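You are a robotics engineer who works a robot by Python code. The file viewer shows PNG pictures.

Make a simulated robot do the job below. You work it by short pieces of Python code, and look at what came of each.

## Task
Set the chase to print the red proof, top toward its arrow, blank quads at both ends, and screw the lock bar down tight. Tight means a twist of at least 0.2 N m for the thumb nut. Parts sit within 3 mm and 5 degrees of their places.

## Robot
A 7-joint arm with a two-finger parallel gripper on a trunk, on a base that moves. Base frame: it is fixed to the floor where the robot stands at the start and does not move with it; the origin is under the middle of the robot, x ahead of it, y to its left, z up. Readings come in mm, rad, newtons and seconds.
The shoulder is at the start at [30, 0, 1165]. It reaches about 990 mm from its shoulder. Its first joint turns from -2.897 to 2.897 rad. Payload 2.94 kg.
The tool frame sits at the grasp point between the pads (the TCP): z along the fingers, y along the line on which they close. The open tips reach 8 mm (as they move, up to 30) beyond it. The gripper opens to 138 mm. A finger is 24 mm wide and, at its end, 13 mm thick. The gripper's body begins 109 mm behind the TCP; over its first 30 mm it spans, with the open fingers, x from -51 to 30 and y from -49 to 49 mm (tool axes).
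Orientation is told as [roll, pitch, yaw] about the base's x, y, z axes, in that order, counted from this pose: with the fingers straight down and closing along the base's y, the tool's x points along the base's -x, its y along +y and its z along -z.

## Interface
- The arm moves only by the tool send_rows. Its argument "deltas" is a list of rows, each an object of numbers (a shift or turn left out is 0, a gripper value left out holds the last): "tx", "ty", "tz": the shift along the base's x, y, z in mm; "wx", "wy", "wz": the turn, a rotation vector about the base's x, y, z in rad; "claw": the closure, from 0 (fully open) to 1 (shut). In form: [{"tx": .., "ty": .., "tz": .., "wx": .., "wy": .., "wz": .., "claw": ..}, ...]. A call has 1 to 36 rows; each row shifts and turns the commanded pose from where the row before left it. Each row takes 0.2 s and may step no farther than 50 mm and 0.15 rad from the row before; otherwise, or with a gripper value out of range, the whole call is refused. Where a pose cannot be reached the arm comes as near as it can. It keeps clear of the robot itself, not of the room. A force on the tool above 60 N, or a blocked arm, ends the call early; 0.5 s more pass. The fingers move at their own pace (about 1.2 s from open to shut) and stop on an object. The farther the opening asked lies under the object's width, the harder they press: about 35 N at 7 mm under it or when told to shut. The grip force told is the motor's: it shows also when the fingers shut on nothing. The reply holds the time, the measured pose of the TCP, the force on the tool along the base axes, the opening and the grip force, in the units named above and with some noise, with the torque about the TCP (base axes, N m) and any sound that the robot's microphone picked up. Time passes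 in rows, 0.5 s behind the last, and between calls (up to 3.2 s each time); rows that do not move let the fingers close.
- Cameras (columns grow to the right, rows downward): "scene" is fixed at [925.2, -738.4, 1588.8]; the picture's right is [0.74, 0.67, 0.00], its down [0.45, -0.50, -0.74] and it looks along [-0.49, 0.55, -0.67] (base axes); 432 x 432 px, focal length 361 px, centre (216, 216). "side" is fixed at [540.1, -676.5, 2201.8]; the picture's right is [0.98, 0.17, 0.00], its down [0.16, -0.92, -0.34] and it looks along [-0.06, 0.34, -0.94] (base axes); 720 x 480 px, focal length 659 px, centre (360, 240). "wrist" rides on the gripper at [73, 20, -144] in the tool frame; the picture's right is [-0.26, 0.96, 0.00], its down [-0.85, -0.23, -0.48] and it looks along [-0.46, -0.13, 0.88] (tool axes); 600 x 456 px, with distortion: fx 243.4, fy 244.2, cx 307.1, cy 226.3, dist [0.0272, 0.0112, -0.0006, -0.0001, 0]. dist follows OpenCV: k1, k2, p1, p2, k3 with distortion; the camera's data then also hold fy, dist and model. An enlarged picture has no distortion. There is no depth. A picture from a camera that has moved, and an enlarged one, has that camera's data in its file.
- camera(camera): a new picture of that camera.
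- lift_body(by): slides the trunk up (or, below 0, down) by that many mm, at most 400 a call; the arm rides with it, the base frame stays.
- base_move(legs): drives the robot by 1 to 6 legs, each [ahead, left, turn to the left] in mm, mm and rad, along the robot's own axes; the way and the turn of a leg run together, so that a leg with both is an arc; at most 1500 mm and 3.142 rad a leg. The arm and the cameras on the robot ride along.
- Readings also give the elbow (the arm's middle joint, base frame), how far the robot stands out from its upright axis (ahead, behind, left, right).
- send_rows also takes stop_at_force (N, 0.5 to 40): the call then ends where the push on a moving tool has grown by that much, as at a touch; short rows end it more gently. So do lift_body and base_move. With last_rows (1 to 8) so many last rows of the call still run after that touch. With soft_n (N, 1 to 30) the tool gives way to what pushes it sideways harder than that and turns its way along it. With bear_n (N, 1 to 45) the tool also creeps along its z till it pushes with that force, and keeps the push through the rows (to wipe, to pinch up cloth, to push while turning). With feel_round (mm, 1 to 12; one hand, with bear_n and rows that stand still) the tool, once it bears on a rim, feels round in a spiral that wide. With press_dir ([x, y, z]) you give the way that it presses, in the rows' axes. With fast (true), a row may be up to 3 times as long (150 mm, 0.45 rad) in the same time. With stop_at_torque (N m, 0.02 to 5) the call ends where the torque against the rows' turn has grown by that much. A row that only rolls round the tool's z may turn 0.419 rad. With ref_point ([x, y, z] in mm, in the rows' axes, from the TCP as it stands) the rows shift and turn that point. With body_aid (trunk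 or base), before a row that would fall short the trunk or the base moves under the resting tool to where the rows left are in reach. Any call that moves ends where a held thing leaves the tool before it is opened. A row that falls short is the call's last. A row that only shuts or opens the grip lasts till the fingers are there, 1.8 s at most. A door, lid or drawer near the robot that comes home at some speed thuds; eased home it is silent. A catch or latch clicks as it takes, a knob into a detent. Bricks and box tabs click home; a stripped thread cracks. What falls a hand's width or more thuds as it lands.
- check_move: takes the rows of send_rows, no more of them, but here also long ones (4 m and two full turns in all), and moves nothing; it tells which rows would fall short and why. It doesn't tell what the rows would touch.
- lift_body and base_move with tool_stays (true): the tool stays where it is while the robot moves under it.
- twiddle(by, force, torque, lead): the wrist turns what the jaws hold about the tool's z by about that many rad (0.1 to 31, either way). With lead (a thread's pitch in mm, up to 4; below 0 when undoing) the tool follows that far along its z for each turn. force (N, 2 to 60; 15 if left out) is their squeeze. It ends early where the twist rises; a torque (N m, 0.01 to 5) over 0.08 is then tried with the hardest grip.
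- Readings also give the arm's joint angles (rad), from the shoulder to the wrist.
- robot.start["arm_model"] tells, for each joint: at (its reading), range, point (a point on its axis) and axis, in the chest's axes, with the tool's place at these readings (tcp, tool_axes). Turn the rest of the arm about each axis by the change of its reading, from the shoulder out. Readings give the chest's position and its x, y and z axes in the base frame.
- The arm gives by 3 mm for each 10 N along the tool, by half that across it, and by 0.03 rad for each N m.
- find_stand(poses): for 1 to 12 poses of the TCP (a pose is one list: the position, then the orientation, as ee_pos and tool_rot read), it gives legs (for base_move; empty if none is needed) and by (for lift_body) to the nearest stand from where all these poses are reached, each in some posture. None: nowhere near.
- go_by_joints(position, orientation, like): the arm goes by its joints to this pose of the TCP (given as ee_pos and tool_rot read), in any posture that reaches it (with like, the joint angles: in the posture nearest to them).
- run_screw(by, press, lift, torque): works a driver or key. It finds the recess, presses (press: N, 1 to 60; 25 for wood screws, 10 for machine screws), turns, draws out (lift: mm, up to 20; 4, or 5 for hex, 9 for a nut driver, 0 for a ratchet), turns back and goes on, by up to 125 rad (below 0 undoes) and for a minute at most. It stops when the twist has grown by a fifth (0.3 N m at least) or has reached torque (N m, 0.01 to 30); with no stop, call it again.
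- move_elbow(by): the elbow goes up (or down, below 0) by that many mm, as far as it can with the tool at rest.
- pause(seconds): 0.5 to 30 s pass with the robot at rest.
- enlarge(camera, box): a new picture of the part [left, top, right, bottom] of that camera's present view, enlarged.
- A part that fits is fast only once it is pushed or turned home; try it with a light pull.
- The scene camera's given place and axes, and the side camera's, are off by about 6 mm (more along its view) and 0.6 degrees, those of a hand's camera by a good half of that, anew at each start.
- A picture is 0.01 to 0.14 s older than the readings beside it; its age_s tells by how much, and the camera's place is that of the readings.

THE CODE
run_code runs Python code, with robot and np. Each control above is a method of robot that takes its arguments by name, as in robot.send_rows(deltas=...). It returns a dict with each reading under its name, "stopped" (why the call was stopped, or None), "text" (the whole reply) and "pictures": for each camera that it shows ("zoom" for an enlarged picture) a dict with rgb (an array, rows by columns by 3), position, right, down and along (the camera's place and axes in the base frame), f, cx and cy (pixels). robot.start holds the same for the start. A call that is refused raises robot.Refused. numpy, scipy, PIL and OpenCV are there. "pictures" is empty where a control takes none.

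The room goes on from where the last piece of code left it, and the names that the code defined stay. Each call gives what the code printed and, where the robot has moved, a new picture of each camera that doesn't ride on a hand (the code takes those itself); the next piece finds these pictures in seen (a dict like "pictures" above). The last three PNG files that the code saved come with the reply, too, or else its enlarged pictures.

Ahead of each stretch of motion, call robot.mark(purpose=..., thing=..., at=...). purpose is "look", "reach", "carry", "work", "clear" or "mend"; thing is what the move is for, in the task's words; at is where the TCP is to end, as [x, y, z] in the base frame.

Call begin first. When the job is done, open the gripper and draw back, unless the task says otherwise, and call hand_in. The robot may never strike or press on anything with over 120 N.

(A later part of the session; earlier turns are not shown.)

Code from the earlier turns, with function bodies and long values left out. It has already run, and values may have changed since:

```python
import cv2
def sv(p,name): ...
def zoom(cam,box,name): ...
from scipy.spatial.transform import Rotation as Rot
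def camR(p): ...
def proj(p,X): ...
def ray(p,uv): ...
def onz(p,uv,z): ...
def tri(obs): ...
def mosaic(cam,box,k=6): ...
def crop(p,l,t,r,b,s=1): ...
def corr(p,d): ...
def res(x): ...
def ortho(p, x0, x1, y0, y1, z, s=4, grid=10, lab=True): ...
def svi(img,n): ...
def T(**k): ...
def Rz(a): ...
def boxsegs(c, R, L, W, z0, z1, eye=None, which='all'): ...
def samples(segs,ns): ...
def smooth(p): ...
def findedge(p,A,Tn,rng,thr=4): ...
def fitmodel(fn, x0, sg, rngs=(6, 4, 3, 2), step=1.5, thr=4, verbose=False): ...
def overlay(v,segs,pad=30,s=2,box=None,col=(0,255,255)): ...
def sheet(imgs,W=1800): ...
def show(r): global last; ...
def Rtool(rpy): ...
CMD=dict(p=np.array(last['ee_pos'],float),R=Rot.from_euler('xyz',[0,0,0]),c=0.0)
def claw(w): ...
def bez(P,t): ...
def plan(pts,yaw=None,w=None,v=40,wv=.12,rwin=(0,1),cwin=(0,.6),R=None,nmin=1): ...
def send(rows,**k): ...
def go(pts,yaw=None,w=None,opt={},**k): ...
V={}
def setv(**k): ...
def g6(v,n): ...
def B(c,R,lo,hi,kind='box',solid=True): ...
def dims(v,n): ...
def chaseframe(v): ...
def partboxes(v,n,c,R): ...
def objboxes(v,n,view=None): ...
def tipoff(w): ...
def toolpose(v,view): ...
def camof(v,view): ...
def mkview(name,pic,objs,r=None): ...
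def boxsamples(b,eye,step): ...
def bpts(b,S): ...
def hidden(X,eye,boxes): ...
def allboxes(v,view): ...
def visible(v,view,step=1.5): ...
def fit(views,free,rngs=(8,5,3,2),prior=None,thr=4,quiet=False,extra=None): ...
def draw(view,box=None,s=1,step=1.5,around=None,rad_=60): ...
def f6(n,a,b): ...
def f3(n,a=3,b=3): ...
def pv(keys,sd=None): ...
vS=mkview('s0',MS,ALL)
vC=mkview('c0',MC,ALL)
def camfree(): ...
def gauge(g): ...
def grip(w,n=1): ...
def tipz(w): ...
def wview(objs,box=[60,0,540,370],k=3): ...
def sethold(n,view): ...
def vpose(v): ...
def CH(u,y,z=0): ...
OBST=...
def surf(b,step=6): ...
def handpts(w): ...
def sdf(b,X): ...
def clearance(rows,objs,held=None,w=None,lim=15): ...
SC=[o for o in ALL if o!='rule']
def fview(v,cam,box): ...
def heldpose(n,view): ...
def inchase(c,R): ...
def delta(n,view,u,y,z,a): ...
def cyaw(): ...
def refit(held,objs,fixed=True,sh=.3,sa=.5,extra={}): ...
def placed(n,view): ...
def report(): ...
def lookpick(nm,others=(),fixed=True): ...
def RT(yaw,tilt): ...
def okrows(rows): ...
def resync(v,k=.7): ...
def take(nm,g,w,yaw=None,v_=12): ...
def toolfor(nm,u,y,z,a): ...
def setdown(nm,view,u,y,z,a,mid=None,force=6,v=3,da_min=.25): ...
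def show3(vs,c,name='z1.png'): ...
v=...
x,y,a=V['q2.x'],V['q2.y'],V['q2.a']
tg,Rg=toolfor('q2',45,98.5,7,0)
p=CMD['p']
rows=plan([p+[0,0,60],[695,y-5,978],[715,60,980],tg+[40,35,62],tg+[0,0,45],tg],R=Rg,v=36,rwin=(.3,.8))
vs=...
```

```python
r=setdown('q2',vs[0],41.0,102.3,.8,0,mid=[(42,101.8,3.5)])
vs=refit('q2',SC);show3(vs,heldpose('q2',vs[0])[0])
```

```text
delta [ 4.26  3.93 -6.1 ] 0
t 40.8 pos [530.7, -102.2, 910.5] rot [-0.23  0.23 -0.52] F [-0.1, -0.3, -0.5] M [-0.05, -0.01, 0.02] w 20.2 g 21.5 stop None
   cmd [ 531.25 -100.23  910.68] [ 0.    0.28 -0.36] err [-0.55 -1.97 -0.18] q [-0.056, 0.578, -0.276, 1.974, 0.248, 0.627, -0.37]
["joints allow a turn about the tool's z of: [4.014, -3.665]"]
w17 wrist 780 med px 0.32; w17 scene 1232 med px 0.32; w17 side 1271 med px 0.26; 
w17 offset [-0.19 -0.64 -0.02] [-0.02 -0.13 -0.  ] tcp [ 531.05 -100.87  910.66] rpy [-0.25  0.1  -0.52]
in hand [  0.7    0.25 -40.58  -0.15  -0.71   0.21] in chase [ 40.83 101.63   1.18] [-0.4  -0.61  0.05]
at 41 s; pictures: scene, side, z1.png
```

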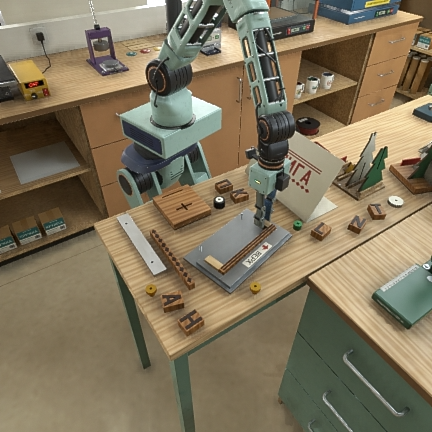

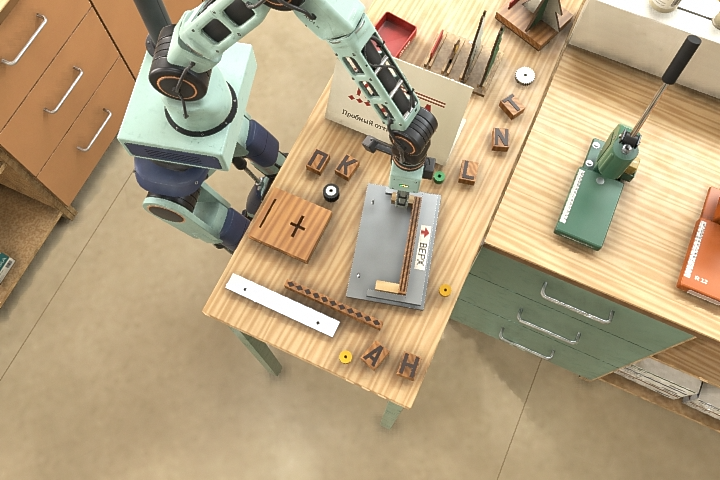

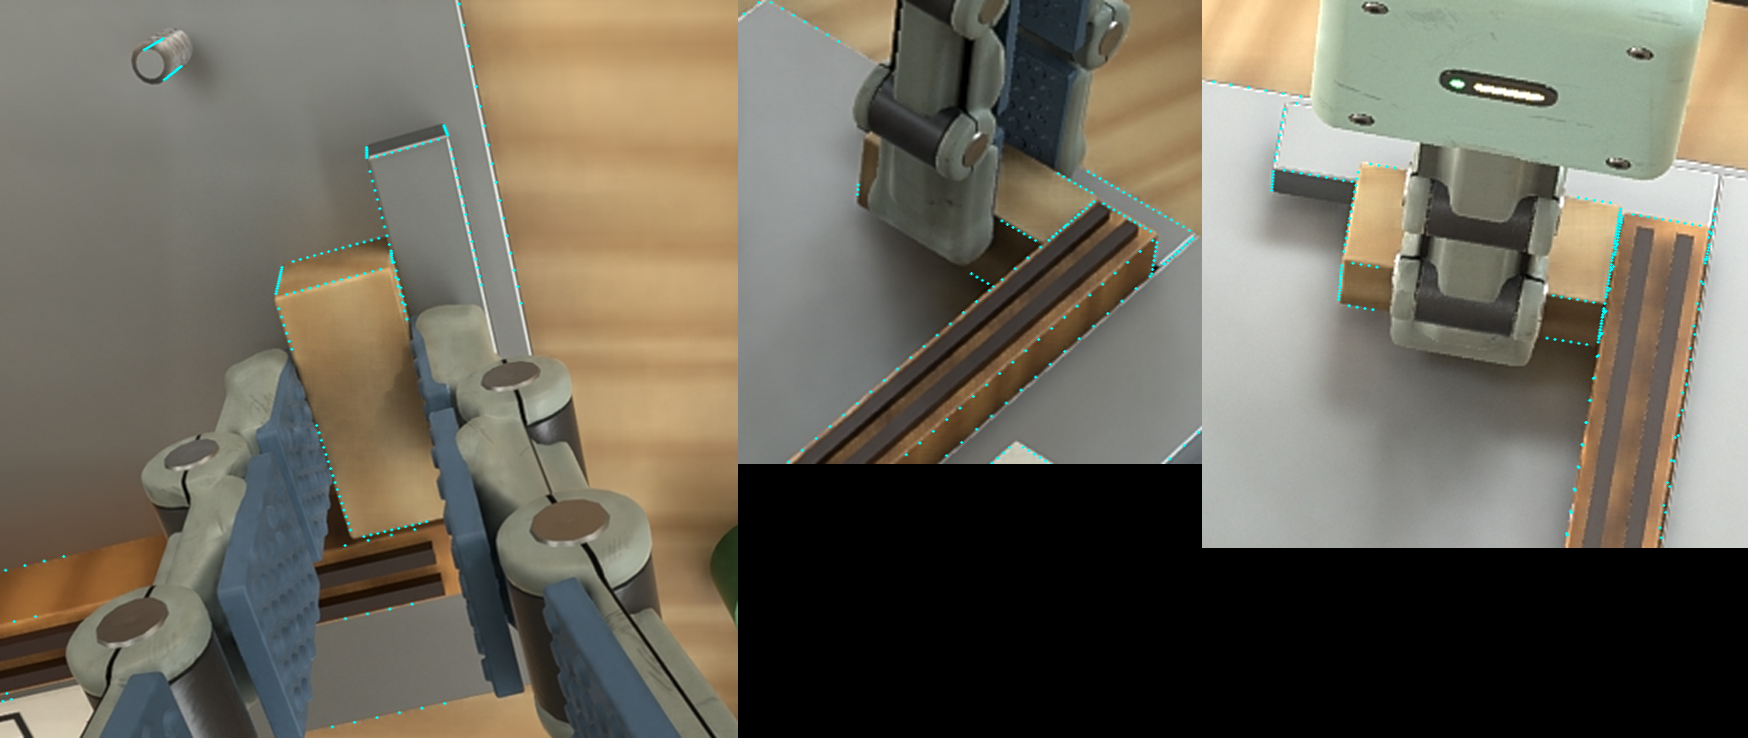

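```python
placed('q2',vs[0])
robot.mark(purpose='clear',thing='second blank quad',at=list(CMD['p']+[0,0,40]))
r=grip(29)
x,y,a=V['N.x'],V['N.y'],V['N.a']-180;V['N.a']=a;p=CMD['p'];print(x,y,a)
ZG=V['zt']+10+29
rows=plan([p+[0,0,50],[640,-70,975],[x,y-12,972],[x,y,950],[x,y,ZG+26]],R=RT(a,0),w=48,cwin=(.2,.6),rwin=(.15,.85),v=36,wv=.14)
if clearance(rows,SC,lim=25)>0.3 and okrows(rows):
    robot.mark(purpose='reach',thing='type И',at=[x,y,ZG])
    r=send(rows)
    vs=lookpick('N',['q2@c'])
    svi(draw(vs[0]),'z1.png')
```

```text
t 41.4 pos [530.8, -102.0, 910.5] rot [-0.23  0.23 -0.52] F [0.3, 0.6, -0.4] M [0.01, 0.01, 0.03] w 29.4 g 0.1 stop None
   cmd [ 531.25 -100.23  910.68] [ 0.    0.28 -0.36] err [-0.45 -1.77 -0.18] q [-0.056, 0.578, -0.276, 1.974, 0.248, 0.625, -0.37]
['mean force: [-0.09, -0.03, 0.31]', "joints allow a turn about the tool's z of: [4.014, -3.665]"]
728.3401990516677 88.34528819033422 -85.29878932997877
clearance (21 rows): {('hand', 'ch'): (2.2, 0), ('hand', 'rule@c'): (12.1, 2), ('hand', 'q2@c'): (3.9, 1), ('hand', 'N'): (15.1, 20)}
t 45.9 pos [728.9, 86.9, 925.0] rot [ -0.06  -0.06 -85.43] F [0.2, -0.1, 0.2] M [0.0, 0.0, 0.0] w 48.1 g 0.0 stop None
   cmd [728.34  88.35 924.71] [  0.    0.  -85.3] err [ 0.56 -1.45  0.29] q [-0.438, 1.068, -0.557, 1.052, 0.531, 1.152, 1.401]
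["joints allow a turn about the tool's z of: [1.745, -4.887]"]
w18 wrist 487 med px 0.34; w18 scene 1368 med px 0.32; w18 side 1400 med px 0.25; 
w18 offset [ 0.95 -0.35  1.  ] [-0.01  0.08  0.08] tcp [729.29  87.99 925.71] rpy [ -0.14  -0.06 -85.35]
N.x 728.58(0.08), N.y 88.08(0.14), N.a -85.18(0.19)
  rule@c  u 8.88 y -0.16 z 0.48 a -90.15
  q1@c    u 41.34 y -101.06 z 0.48 a -0.33
  q2@c    u 40.57 y 101.48 z 0.91 a 0.10
at 46 s; pictures: scene, side, z1.png
```

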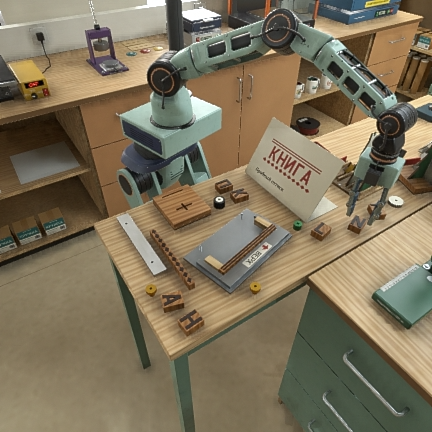

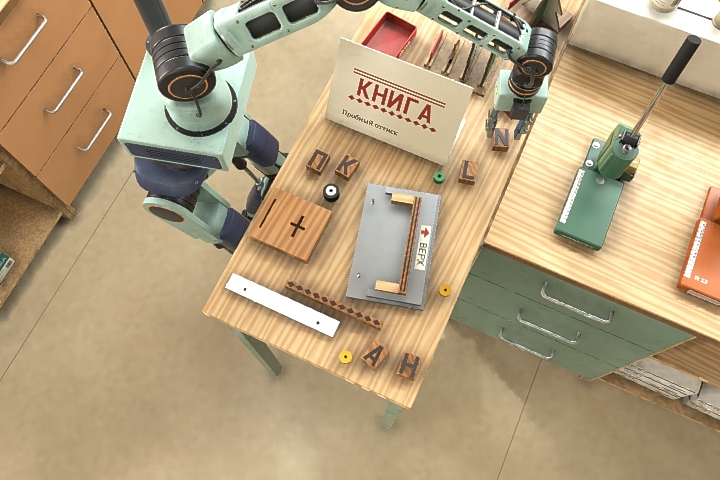

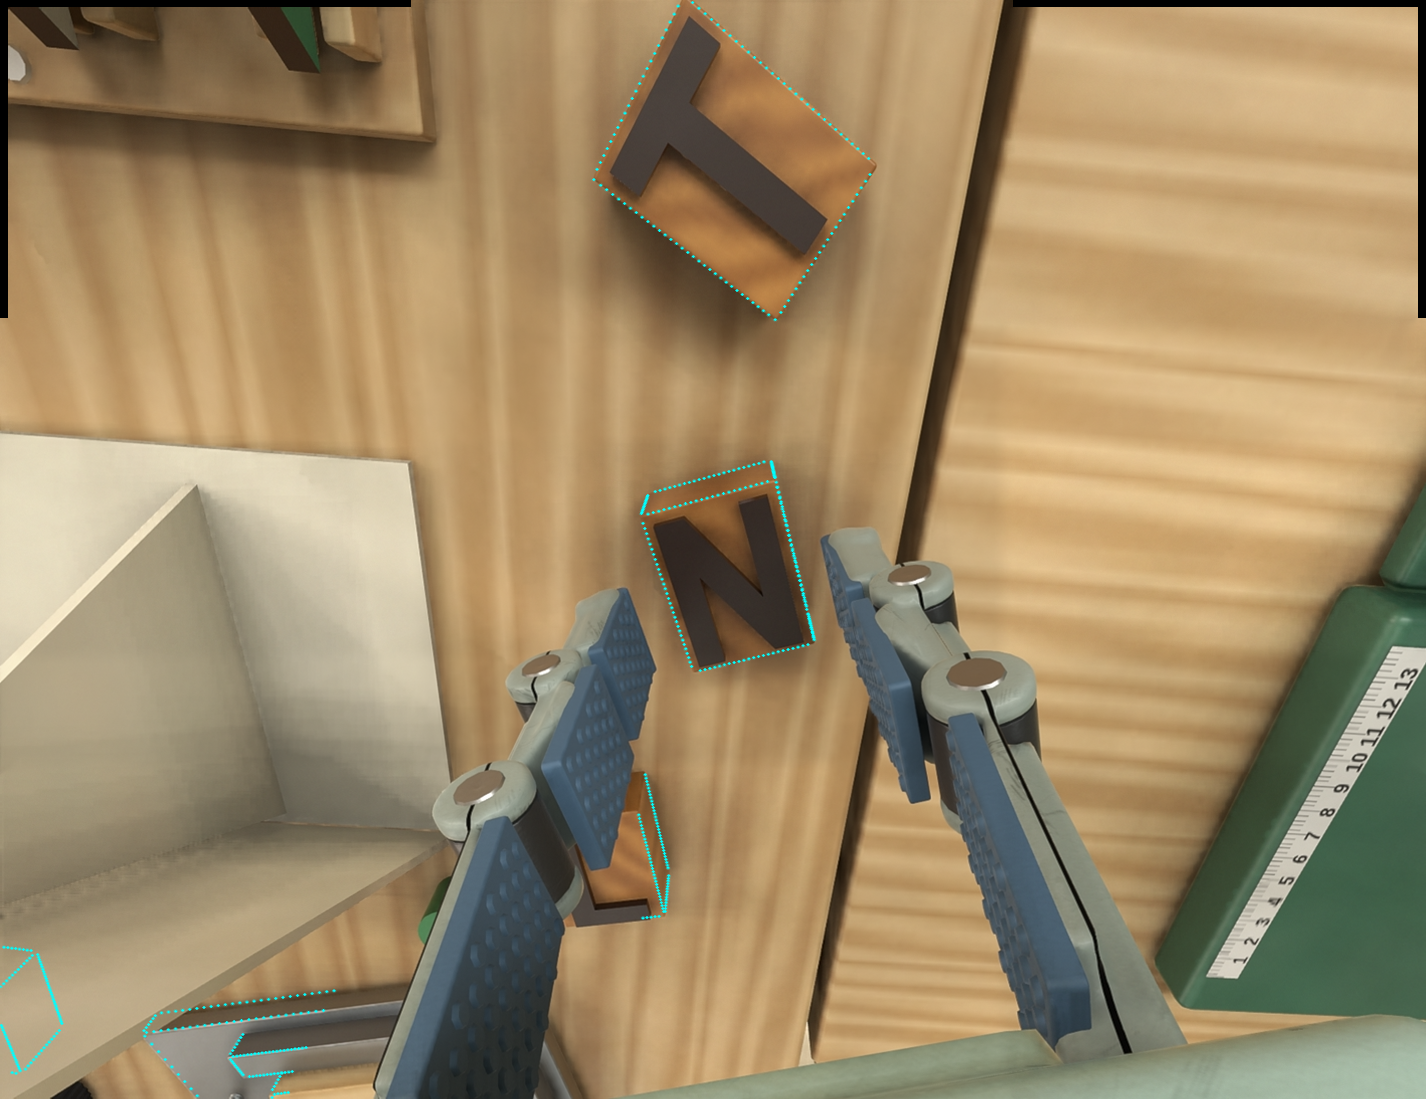

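```python
def rect(cam,c,ex,ey,W,H,s=10):
    a=np.arange(-W/2,W/2,1/s)+.5/s;b=np.arange(H/2,-H/2,-1/s)-.5/s
    X=c+a[None,:,None]*ex+b[:,None,None]*ey;uv=proj(cam,X).astype(np.float32)
    return cv2.remap(cam['rgb'],uv[...,0],uv[...,1],cv2.INTER_CUBIC)
def face(view,n,a=None):
    R=Rz(V[n+'.a']);return rect(camof(V,view),np.array([V[n+'.x'],V[n+'.y'],V['zt']+23.9]),-R[:,1],R[:,0],40,52)
ims=[]
for view,n in((vs[0],'N'),(vS,'H'),(vS,'K'),(vS,'L')):
    im=face(view,n);ims.append(im)
    m=((im[...,0].astype(int)-im[...,2])<32);m[:25]=0;m[-25:]=0;m[:,:25]=0;m[:,-25:]=0
    if n=='H':
        rows_=np.where(m[:,70:100].mean(1)>.5)[0];bar_=np.where(m[:,185:215].mean(1)>.5)[0];print('H stem',rows_[[0,-1]]/10,'bar',bar_[[0,-1]]/10)
pb=OBST['proof'];cc=pb['c']+pb['R']@[150,0,122]
pim=rect(camof(V,vC),cc,-pb['R'][:,0],pb['R'][:,2],230,100,7)
svi(sheet(ims+[pim],1700),'z1.png')
```

```text
H stem [ 5.2 46.7] bar [22.7 29.2]
at 46 s; pictures: z1.png
```

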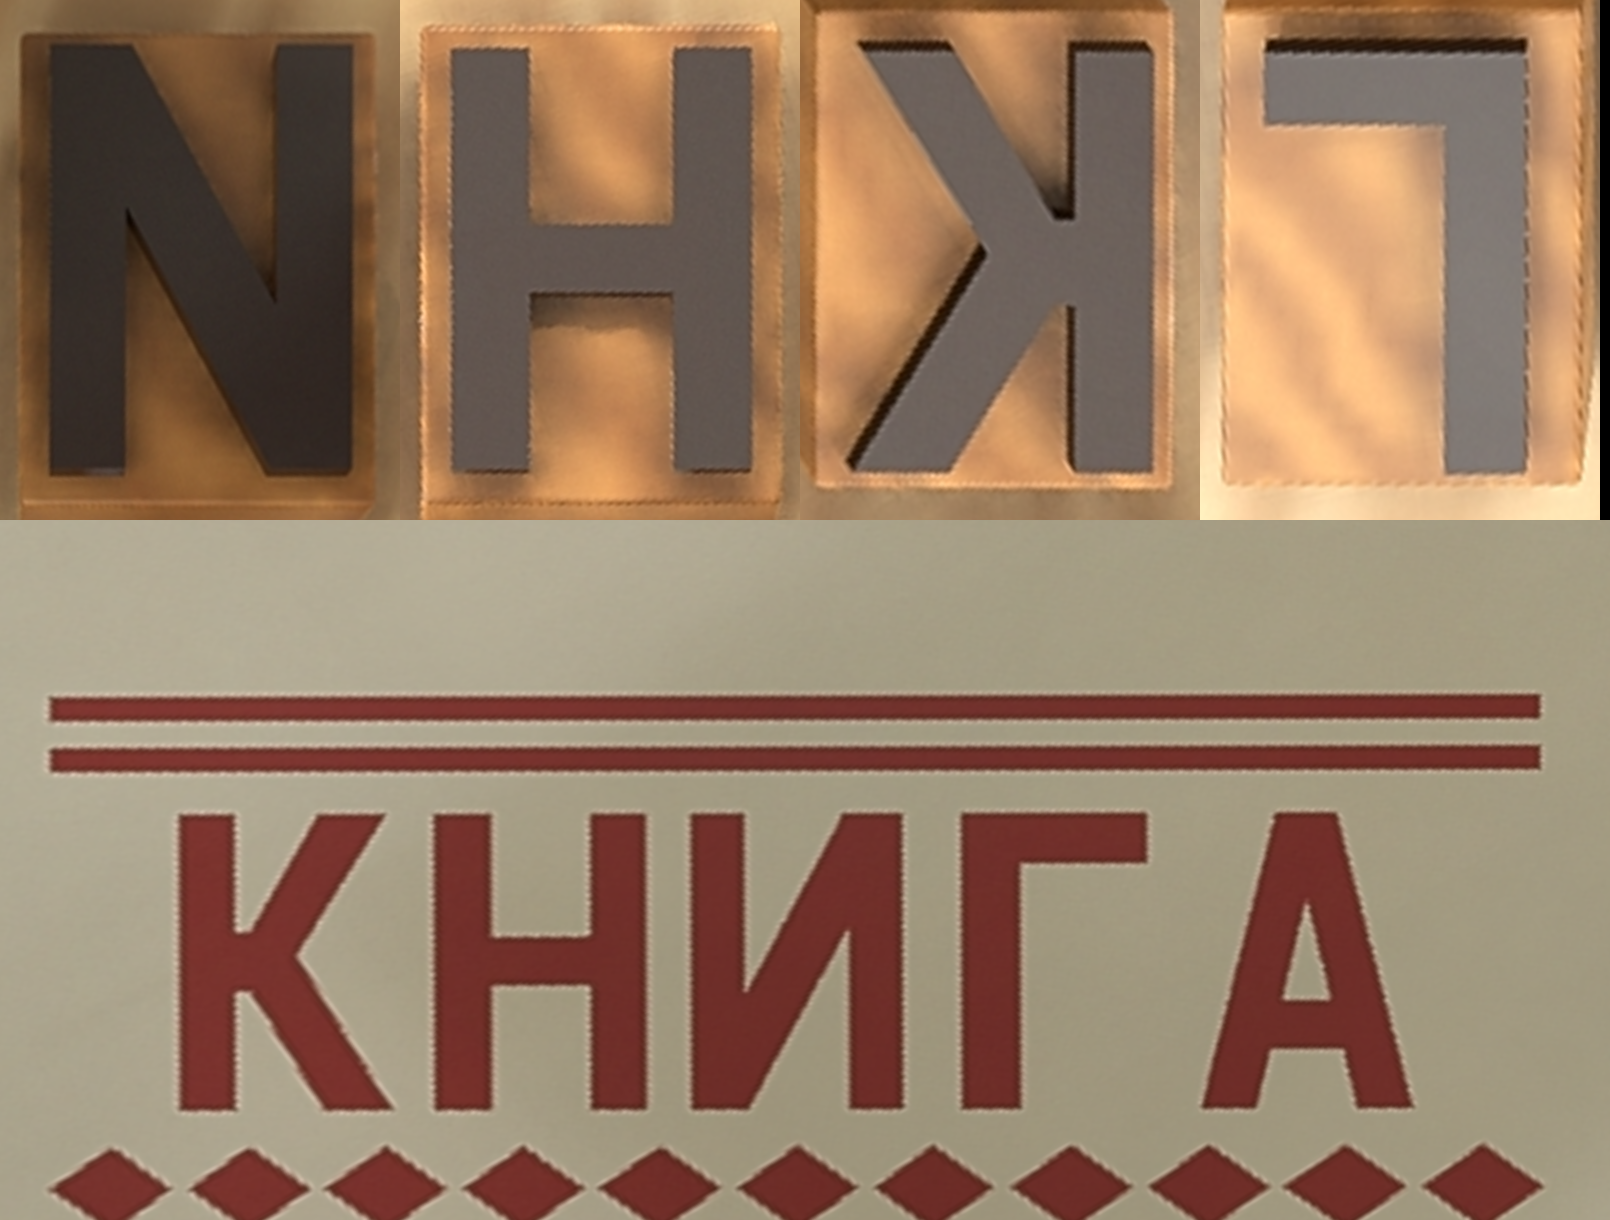

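```python
resync(vs[0],.6)
x,y=V['N.x'],V['N.y']
vg=take('N',[x,y,ZG],30);V['h_N.5']=0.
tg,Rg=toolfor('N',45,3,7,0);p=CMD['p']
rows=plan([p+[0,0,55],[690,-20,975],tg+[25,40,62],tg+[0,0,45],tg],R=Rg,v=36,rwin=(.2,.85),wv=.14)
if last['width']>33 and clearance(rows,SC,'N',36)>2 and okrows(rows):
    robot.mark(purpose='carry',thing='type И',at=list(toolfor('N',41.3,3,.5,0)[0]))
    r=send(rows)
    vs=refit('N',SC)
    show3(vs,heldpose('N',vs[0])[0])
```

```text
t 48.1 pos [726.5, 85.8, 897.3] rot [ -0.06  -0.06 -85.43] F [0.2, 0.3, 0.9] M [0.01, 0.01, -0.01] w 35.8 g 20.6 stop None
   cmd [728.58  88.08 898.71] [  0.    0.  -85.3] err [-2.08 -2.28 -1.41] q [-0.435, 1.103, -0.541, 1.063, 0.539, 1.107, 1.396]
['mean force: [0.05, 0.03, -0.02]', "joints allow a turn about the tool's z of: [1.745, -4.887]"]
w19 wrist 250 med px 0.30; 
w19 offset [-0.36  0.03 -0.97] [-0.02  0.12  0.08] tcp [728.22  88.1  897.74] rpy [ -0.18  -0.07 -85.35]
N.x 728.16(0.22), N.y 87.91(0.13), N.a -85.32(0.29)
hold N [  0.14   0.04 -38.03   0.18   0.07   0.03]
clearance (22 rows): {('held', 'rule@c'): (3.8, 19), ('held', 'ch'): (7.0, 21)}
t 52.9 pos [524.6, -199.9, 912.9] rot [-0.11  0.17 -0.69] F [-0.2, 0.1, 0.2] M [-0.03, -0.03, -0.02] w 35.8 g 20.7 stop None
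   cmd [ 526.72 -199.32  913.94] [-0.18 -0.07 -0.36] err [-2.12 -0.58 -1.04] q [0.14, 0.618, -0.302, 1.897, 0.274, 0.67, -0.595]
["joints allow a turn about the tool's z of: [4.189, -3.491]"]
w20 wrist 1343 med px 0.45; w20 scene 1307 med px 0.34; w20 side 1053 med px 0.23; 
w20 offset [-0.88  0.09 -1.  ] [-0.13  0.03  0.03] tcp [ 525.84 -199.23  912.94] rpy [-0.24  0.2  -0.65]
in hand [  0.17   0.13 -37.92   0.16  -0.32  -0.11] in chase [46.04  3.13  6.11] [-0.09 -0.13 -0.41]
at 53 s; pictures: scene, side, z1.png
```

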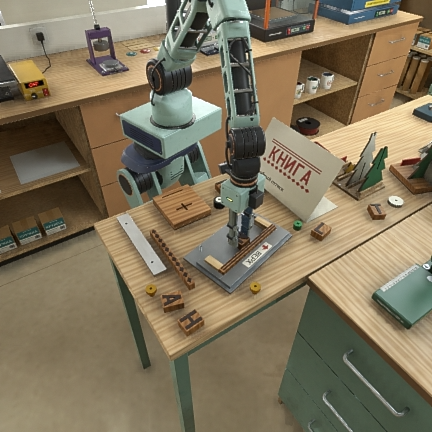

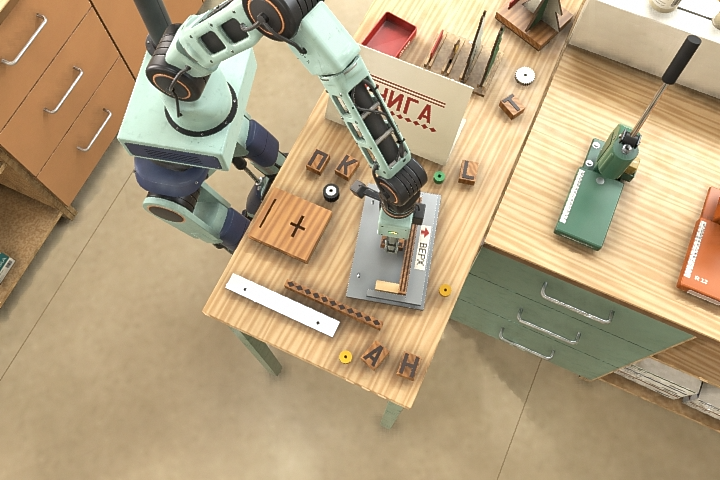

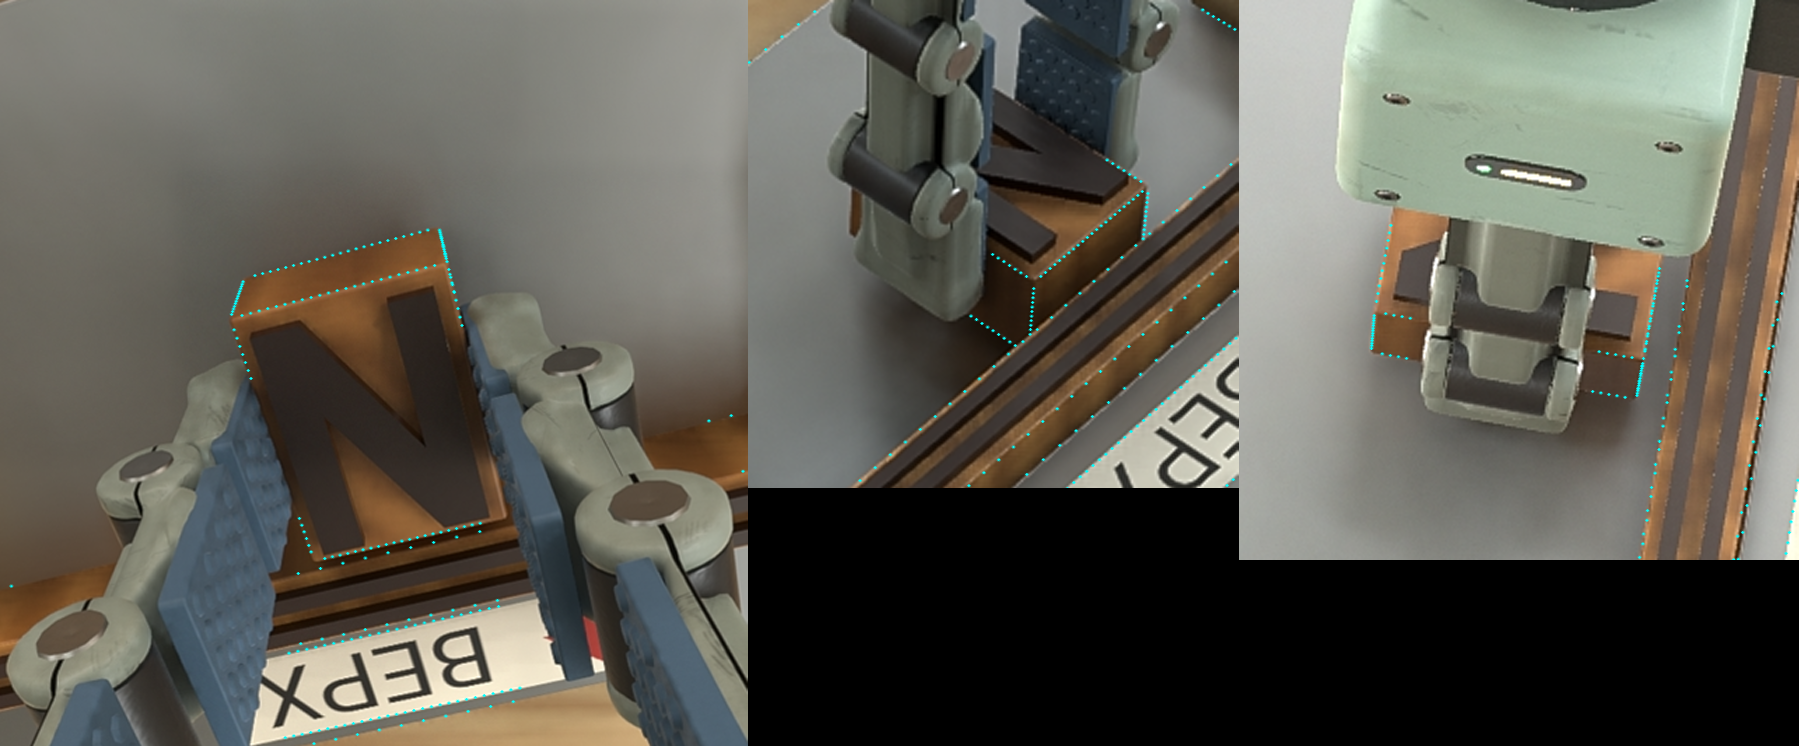

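```python
r=setdown('N',vs[0],41.4,3,.6,0,mid=[(42,3,3)])
vs=refit('N',SC);placed('N',vs[0]);q,e=inchase(*heldpose('N',vs[0]))
def release(name,w):
    robot.mark(purpose='clear',thing=name,at=list(CMD['p']+[0,0,40]));return grip(w)
def reach(nm,name,yaw,w,zg,others,up=26,off=(0,0),rwin=(.2,.88),cwin=(.25,.65),via=None):
    x,y=V[nm+'.x']+off[0],V[nm+'.y']+off[1];p=CMD['p'];g=np.array([x,y,zg]);m=(p+g)/2;m[2]=978
    rows=plan([p+[0,0,30],p+[0,0,60],m if via is None else via,g+[0,0,70],g+[0,0,up]],yaw=yaw,w=w,cwin=cwin,rwin=rwin,v=38,wv=.14)
    assert clearance(rows,SC,lim=12)>0.3 and okrows(rows)
    robot.mark(purpose='reach',thing=name,at=[x,y,zg])
    r=send(rows)
    vs=lookpick(nm,others);svi(draw(vs[0]),'z1.png');svi(sheet([draw(vs[1]),draw(vs[2])]),'z2.png');resync(vs[0],.5)
    return vs
if q[2]<1.4:
    release('type И',46)
    vs=reach('H','type Н',V['H.a']-90,60,ZG,['N@c'])
```

```text
delta [ 4.64 -0.16 -5.51] 0.4069638047380124
t 54.1 pos [530.1, -200.5, 907.9] rot [-0.17  0.17 -0.23] F [-0.3, 0.4, 0.7] M [0.03, 0.01, 0.01] w 35.8 g 20.5 stop None
   cmd [ 531.36 -199.48  908.43] [-0.18 -0.07  0.05] err [-1.26 -1.02 -0.53] q [0.143, 0.637, -0.295, 1.88, 0.276, 0.665, -0.599]
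["joints allow a turn about the tool's z of: [4.189, -3.491]"]
w21 wrist 1241 med px 0.50; w21 scene 1259 med px 0.34; w21 side 1029 med px 0.24; 
w21 offset [-0.71 -0.09 -1.26] [-0.06  0.01  0.05] tcp [ 530.65 -199.57  907.17] rpy [-0.24  0.18 -0.18]
in hand [  0.18   0.11 -37.8    0.15  -0.49  -0.26] in chase [41.2   2.81  0.47] [-0.08 -0.31 -0.07]
t 54.7 pos [530.1, -200.4, 907.9] rot [-0.17  0.17 -0.23] F [0.8, 0.1, -0.7] M [0.01, 0.02, -0.01] w 45.9 g 0.0 stop None
   cmd [ 531.36 -199.48  908.43] [-0.18 -0.07  0.05] err [-1.26 -0.92 -0.53] q [0.143, 0.637, -0.295, 1.88, 0.278, 0.665, -0.599]
['mean force: [-0.18, -0.12, 0.3]', "joints allow a turn about the tool's z of: [4.189, -3.491]"]
clearance (12 rows): {('hand', 'rule@c'): (11.3, 0), ('hand', 'N@c'): (5.0, 0)}
t 57.6 pos [597.7, -455.9, 923.4] rot [  0.    -0.11 -10.03] F [-0.1, -0.3, 0.7] M [0.05, 0.01, 0.01] w 59.9 g 0.1 stop None
   cmd [ 599.37 -454.54  924.71] [ 0.    0.   -9.96] err [-1.67 -1.36 -1.31] q [0.569, 1.091, -0.314, 0.922, 0.304, 1.168, -0.665]
["joints allow a turn about the tool's z of: [3.84, -2.618]"]
w22 wrist 645 med px 0.49; w22 scene 973 med px 0.30; w22 side 1132 med px 0.28; 
w22 offset [-0.34 -1.04 -1.39] [0.09 0.07 0.06] tcp [ 599.03 -455.59  923.32] rpy [ 0.08 -0.03 -9.97]
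H.x 599.59(0.11), H.y -454.63(0.11), H.a 80.26(0.25)
  rule@c  u 8.88 y -0.16 z 0.48 a -90.15
  q1@c    u 41.34 y -101.06 z 0.48 a -0.33
  q2@c    u 40.57 y 101.48 z 0.91 a 0.10
  N@c     u 40.92 y 3.10 z 0.32 a 0.21
at 58 s; pictures: scene, side, z1.png, z2.png
```

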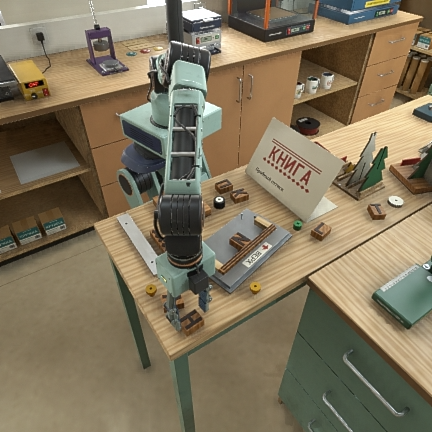

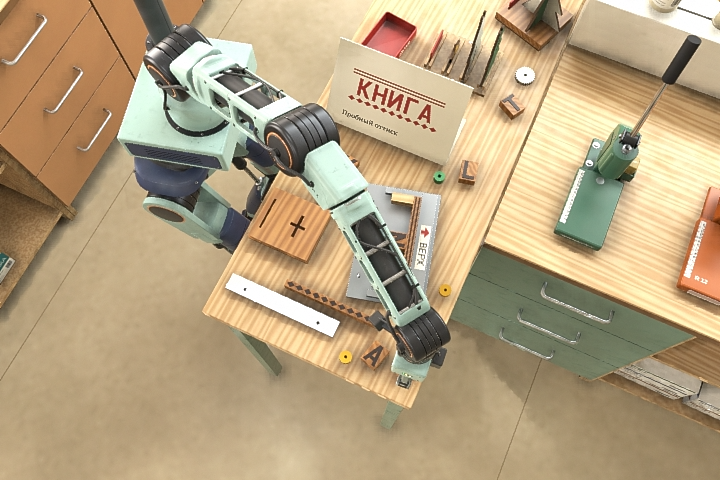

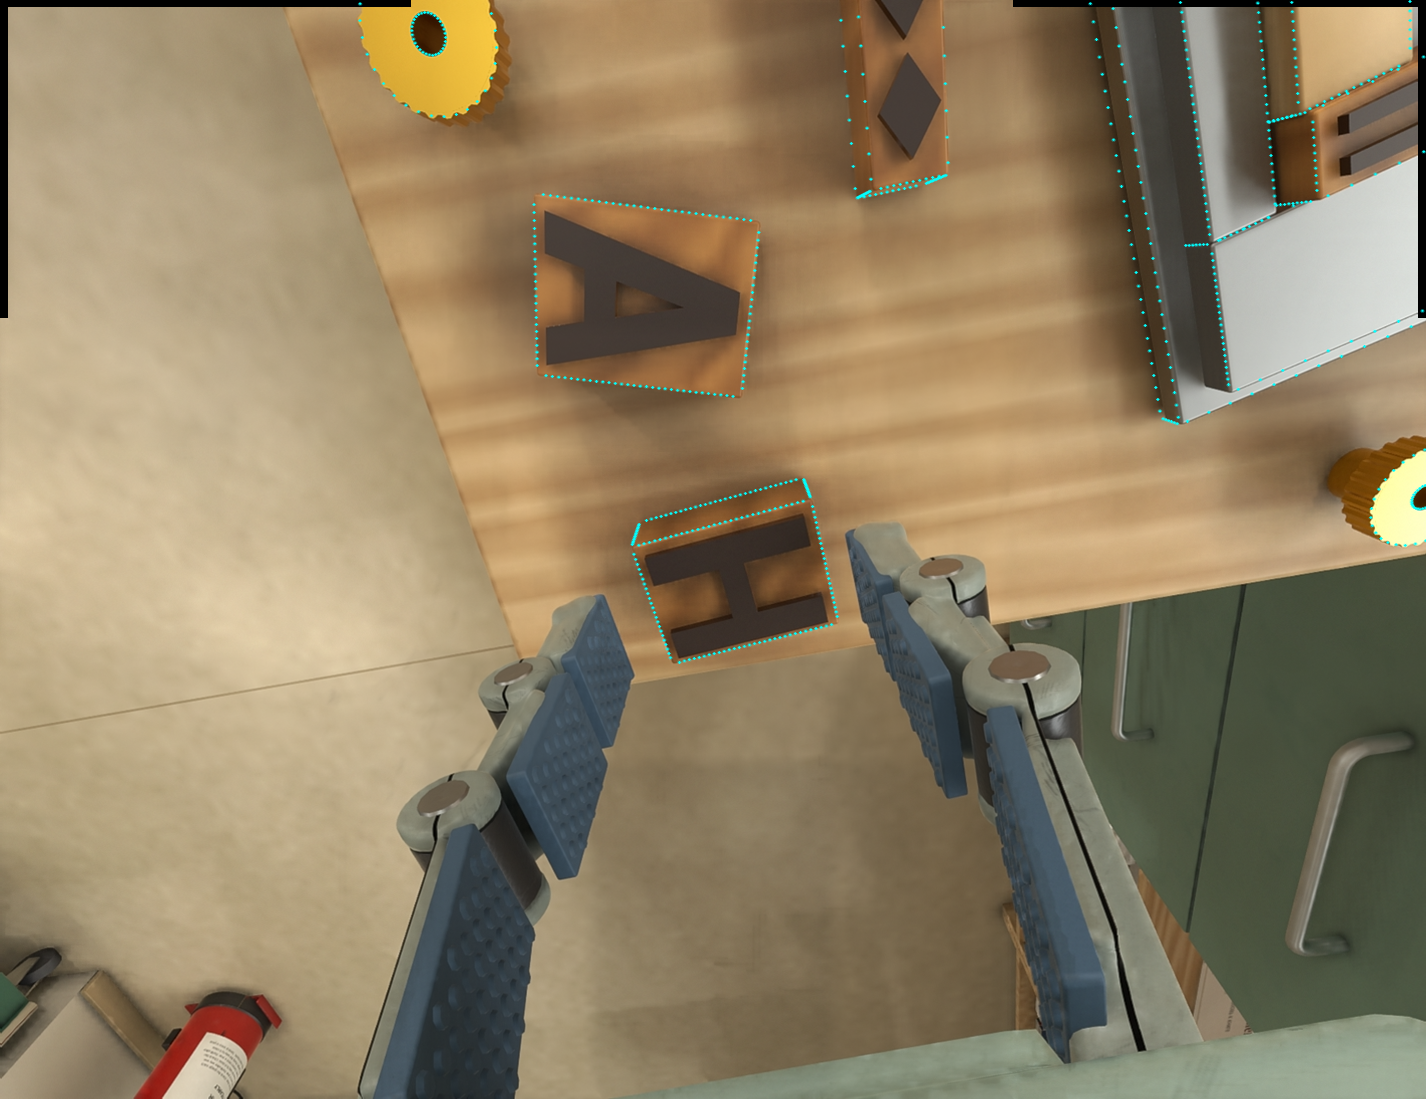

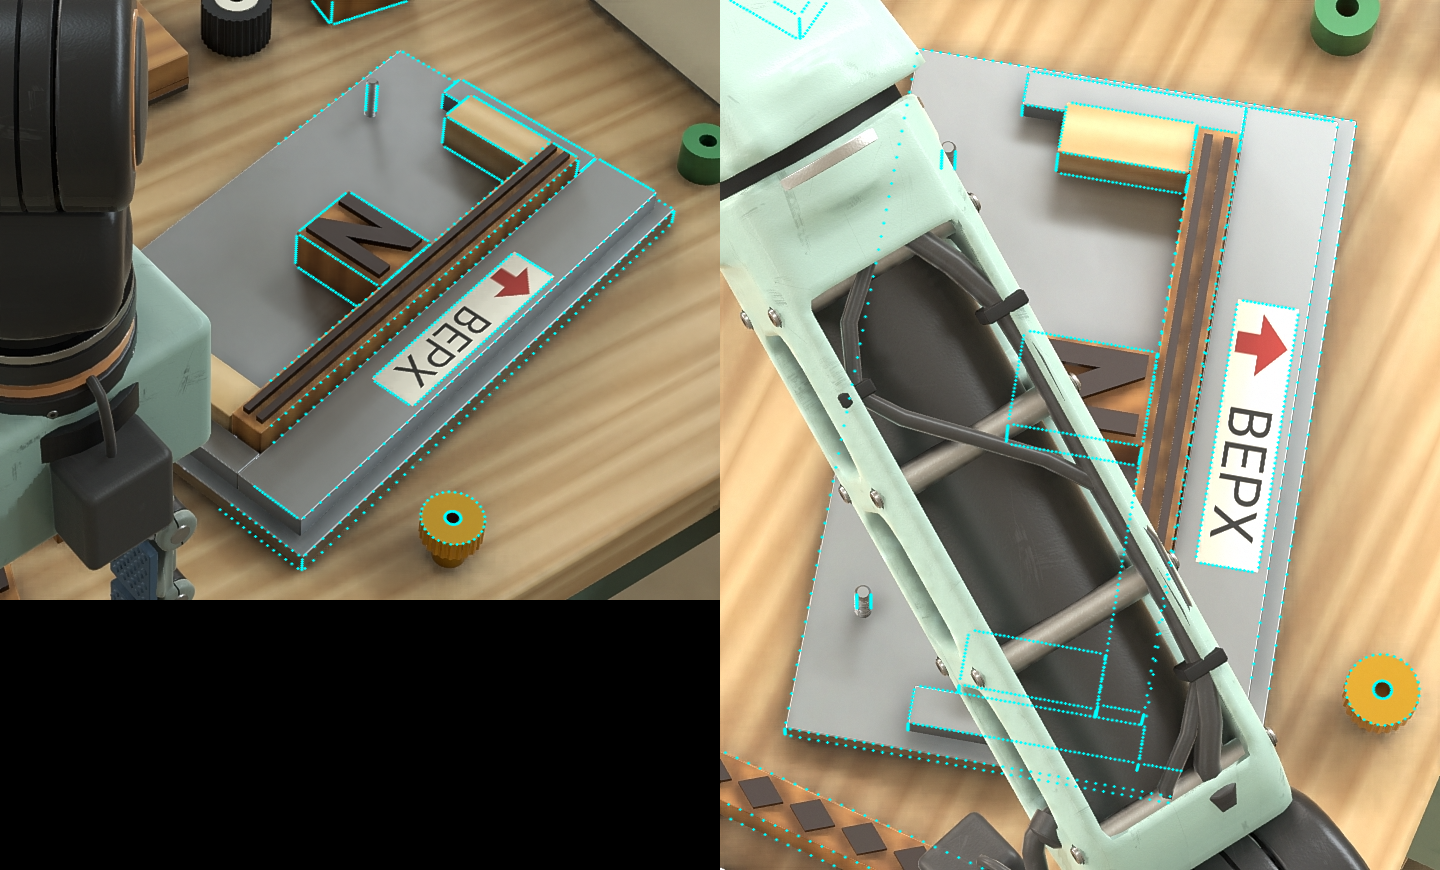

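```python
def carry(nm,name,hover,final,w,extra={},rwin=(.2,.8),via=None):
    tg,Rg=toolfor(nm,*hover);p=CMD['p'];m=(p+tg)/2;m[2]=975;t2=tg.copy();t2[2]=965
    rows=plan([p+[0,0,55],m if via is None else via,t2,(t2+tg)/2,tg],R=Rg,v=36,rwin=rwin,wv=.14)
    assert last['width']>w-3 and clearance(rows,SC,nm,w,lim=12)>1 and okrows(rows)
    robot.mark(purpose='carry',thing=name,at=list(toolfor(nm,*final)[0]))
    r=send(rows)
    vs=refit(nm,SC,extra=extra);show3(vs,heldpose(nm,vs[0])[0]);return vs
vg=take('H',[V['H.x'],V['H.y'],ZG],42);V['h_H.5']=90.
vs=carry('H','type Н',(58,-36.5,8,0),(56.6,-33.2,.5,0),48)
```

```text
t 59.5 pos [599.3, -455.6, 897.4] rot [  0.    -0.11 -10.03] F [-0.1, -0.1, -0.4] M [0.02, 0.03, -0.01] w 48.1 g 19.8 stop None
   cmd [ 599.59 -454.63  898.71] [ 0.    0.   -9.96] err [-0.29 -0.97 -1.31] q [0.571, 1.126, -0.305, 0.925, 0.307, 1.127, -0.667]
['mean force: [-0.03, 0.02, 0.19]', "joints allow a turn about the tool's z of: [3.84, -2.618]"]
w23 wrist 498 med px 0.47; 
w23 offset [-0.52 -0.8  -0.94] [0.1  0.03 0.1 ] tcp [ 599.07 -455.43  897.77] rpy [ 0.1  -0.07 -9.93]
H.x 599.13(0.11), H.y -455.26(0.14), H.a 79.87(0.24)
hold H [ -0.01   0.12 -38.06   0.07   0.1   89.8 ]
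clearance (23 rows): {('held', 'N@c'): (3.8, 22), ('hand', 'rule@c'): (4.1, 21), ('hand', 'N@c'): (9.8, 22), ('held', 'ch'): (8.0, 22)}
t 64.4 pos [514.1, -240.8, 914.5] rot [  0.11   0.06 -90.36] F [-0.5, 0.2, -0.2] M [-0.01, 0.01, 0.02] w 48.1 g 20.0 stop None
   cmd [ 513.48 -238.78  914.97] [  0.1   -0.07 -90.36] err [ 0.62 -2.02 -0.47] q [-0.021, 0.7, -0.632, 1.881, 0.592, 0.752, 0.63]
["joints allow a turn about the tool's z of: [2.793, -4.887]"]
w24 wrist 1174 med px 0.29; w24 scene 1401 med px 0.36; w24 side 1107 med px 0.26; 
w24 offset [-0.17 -0.24 -0.38] [-0.14 -0.07  0.09] tcp [ 513.32 -239.02  914.59] rpy [  0.18  -0.08 -90.27]
in hand [  0.13   0.18 -38.19  -0.23   0.07  89.88] in chase [ 58.04 -36.89   7.49] [-0.31 -0.11 -0.03]
at 64 s; pictures: scene, side, z1.png
```

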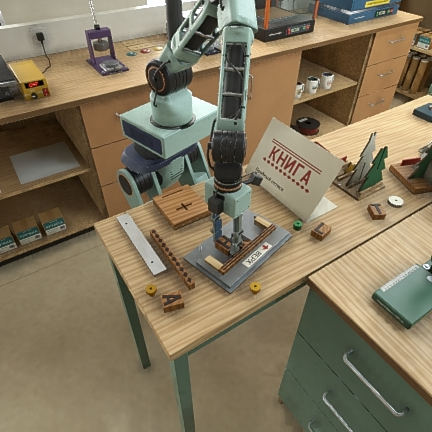

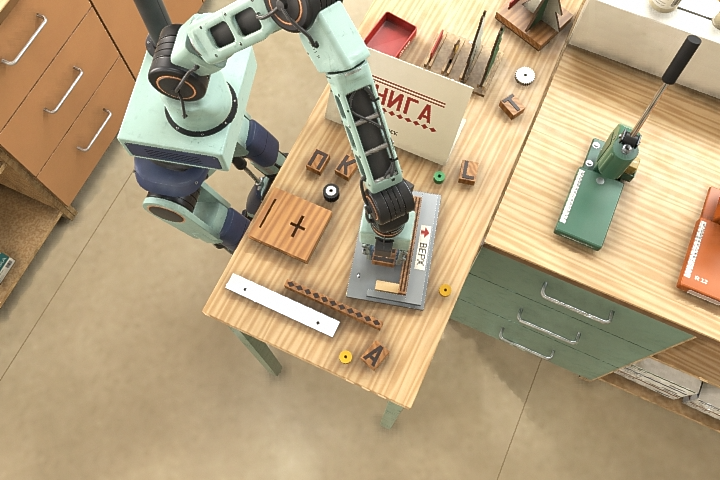

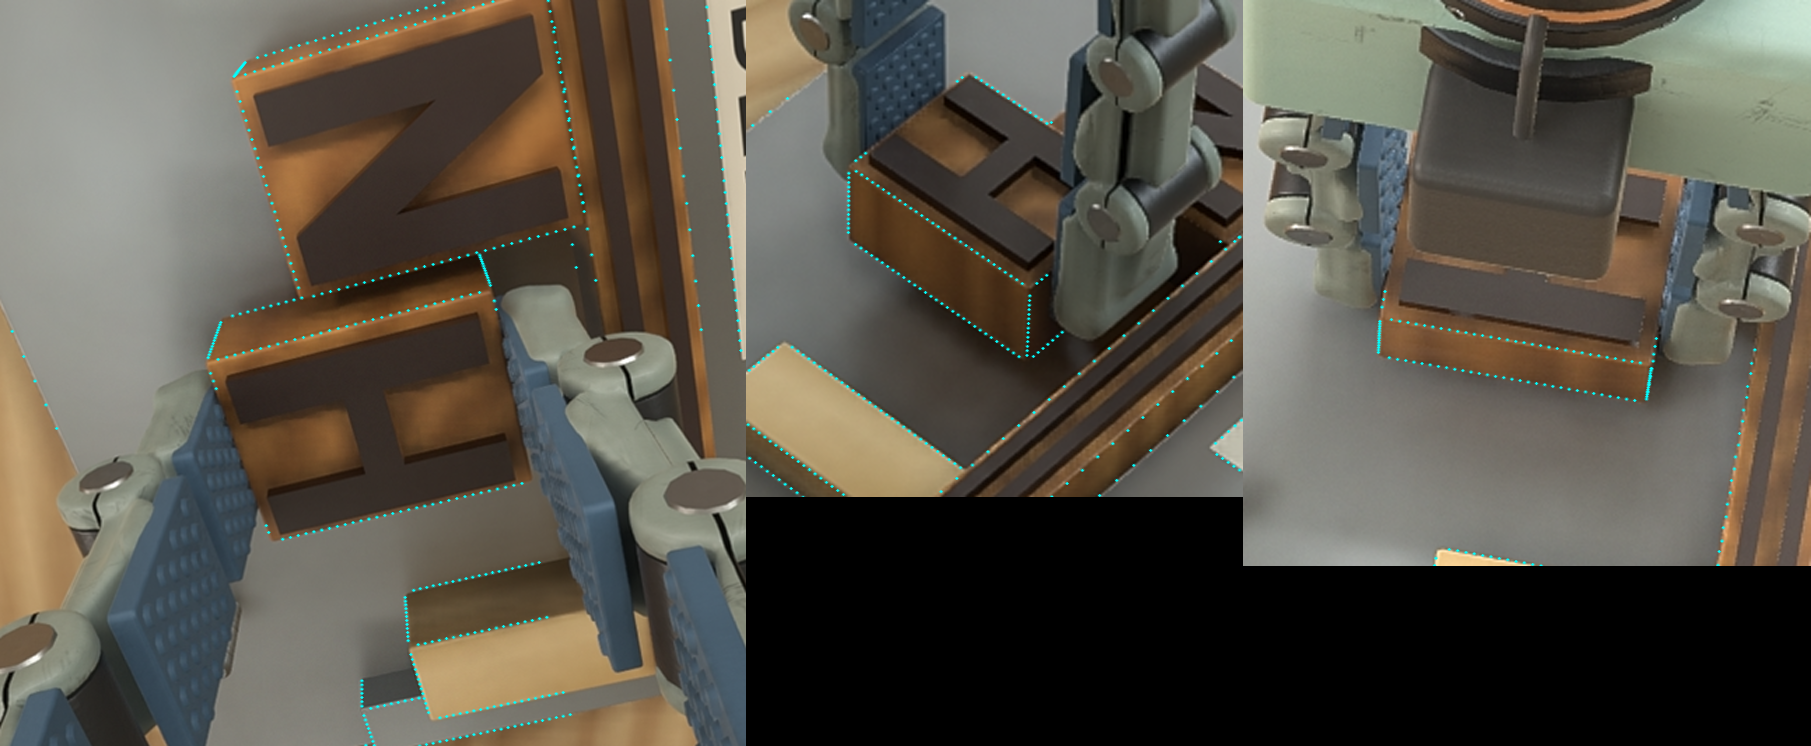

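```python
r=setdown('H',vs[0],57.2,-32.9,.6,0,mid=[(57.3,-33.5,3)])
vs=refit('H',SC);placed('H',vs[0]);q,e=inchase(*heldpose('H',vs[0]))
if q[2]<1.4 and q[0]>56.3:
    release('type Н',52)
    vs=reach('K','type К',V['K.a']+90,60,ZG,['H@c','N@c','rule@c'],cwin=(.35,.7),rwin=(.28,.9))
```

```text
delta [ 0.86  3.99 -6.89] 0
t 65.5 pos [514.4, -235.8, 908.7] rot [  0.17  -0.11 -90.36] F [0.3, -0.3, 1.0] M [-0.02, 0.02, -0.01] w 48.1 g 20.4 stop None
   cmd [ 514.34 -234.79  908.08] [  0.1   -0.07 -90.36] err [ 0.06 -1.01  0.62] q [-0.023, 0.71, -0.623, 1.887, 0.6, 0.738, 0.634]
["joints allow a turn about the tool's z of: [2.793, -4.887]"]
w25 wrist 1102 med px 0.33; w25 scene 1392 med px 0.36; w25 side 1107 med px 0.25; 
w25 offset [-0.31 -0.35 -0.32] [0.08 0.01 0.06] tcp [ 514.04 -235.14  907.76] rpy [  0.16  -0.04 -90.3 ]
in hand [  0.08   0.19 -38.17   0.09   0.02  89.7 ] in chase [ 57.35 -32.92   0.68] [ 0.05 -0.14 -0.24]
t 66.3 pos [514.4, -235.6, 908.7] rot [  0.11  -0.23 -90.41] F [0.0, -0.4, 0.6] M [0.04, 0.03, -0.01] w 51.8 g 0.2 stop None
   cmd [ 514.34 -234.79  908.08] [  0.1   -0.07 -90.36] err [ 0.06 -0.81  0.62] q [-0.024, 0.709, -0.623, 1.887, 0.6, 0.738, 0.634]
['mean force: [0.03, -0.33, 0.5]', "joints allow a turn about the tool's z of: [2.793, -4.887]"]
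clearance (19 rows): {('hand', 'ch'): (11.2, 0), ('hand', 'rule@c'): (1.3, 1), ('hand', 'N@c'): (5.8, 1), ('hand', 'H@c'): (2.0, 0), ('hand', 'black'): (11.8, 18)}
t 70.4 pos [397.6, -40.9, 923.9] rot [  0.06  -0.06 -22.35] F [-0.1, 0.1, -0.3] M [-0.01, 0.01, -0.02] w 60.0 g 0.1 stop None
   cmd [397.79 -41.42 924.71] [  0.    0.  -22.1] err [-0.19  0.52 -0.81] q [-0.33, 0.3, -0.415, 2.44, 0.283, 0.44, 0.065]
["joints allow a turn about the tool's z of: [3.84, -4.363]"]
w26 wrist 1039 med px 0.35; w26 scene 1671 med px 0.33; w26 side 1687 med px 0.24; 
w26 offset [0.   0.21 0.02] [-0.07  0.05  0.04] tcp [397.8  -41.21 924.73] rpy [ -0.03  -0.04 -22.3 ]
K.x 397.76(0.08), K.y -41.47(0.08), K.a -112.02(0.20)
  rule@c  u 8.09 y -0.29 z 0.83 a -90.00
  q1@c    u 41.34 y -101.06 z 0.48 a -0.33
  q2@c    u 40.57 y 101.48 z 0.91 a 0.10
  N@c     u 41.06 y 3.21 z 0.68 a 0.08
  H@c     u 57.41 y -32.68 z 0.64 a -0.17
at 70 s; pictures: scene, side, z1.png, z2.png
```

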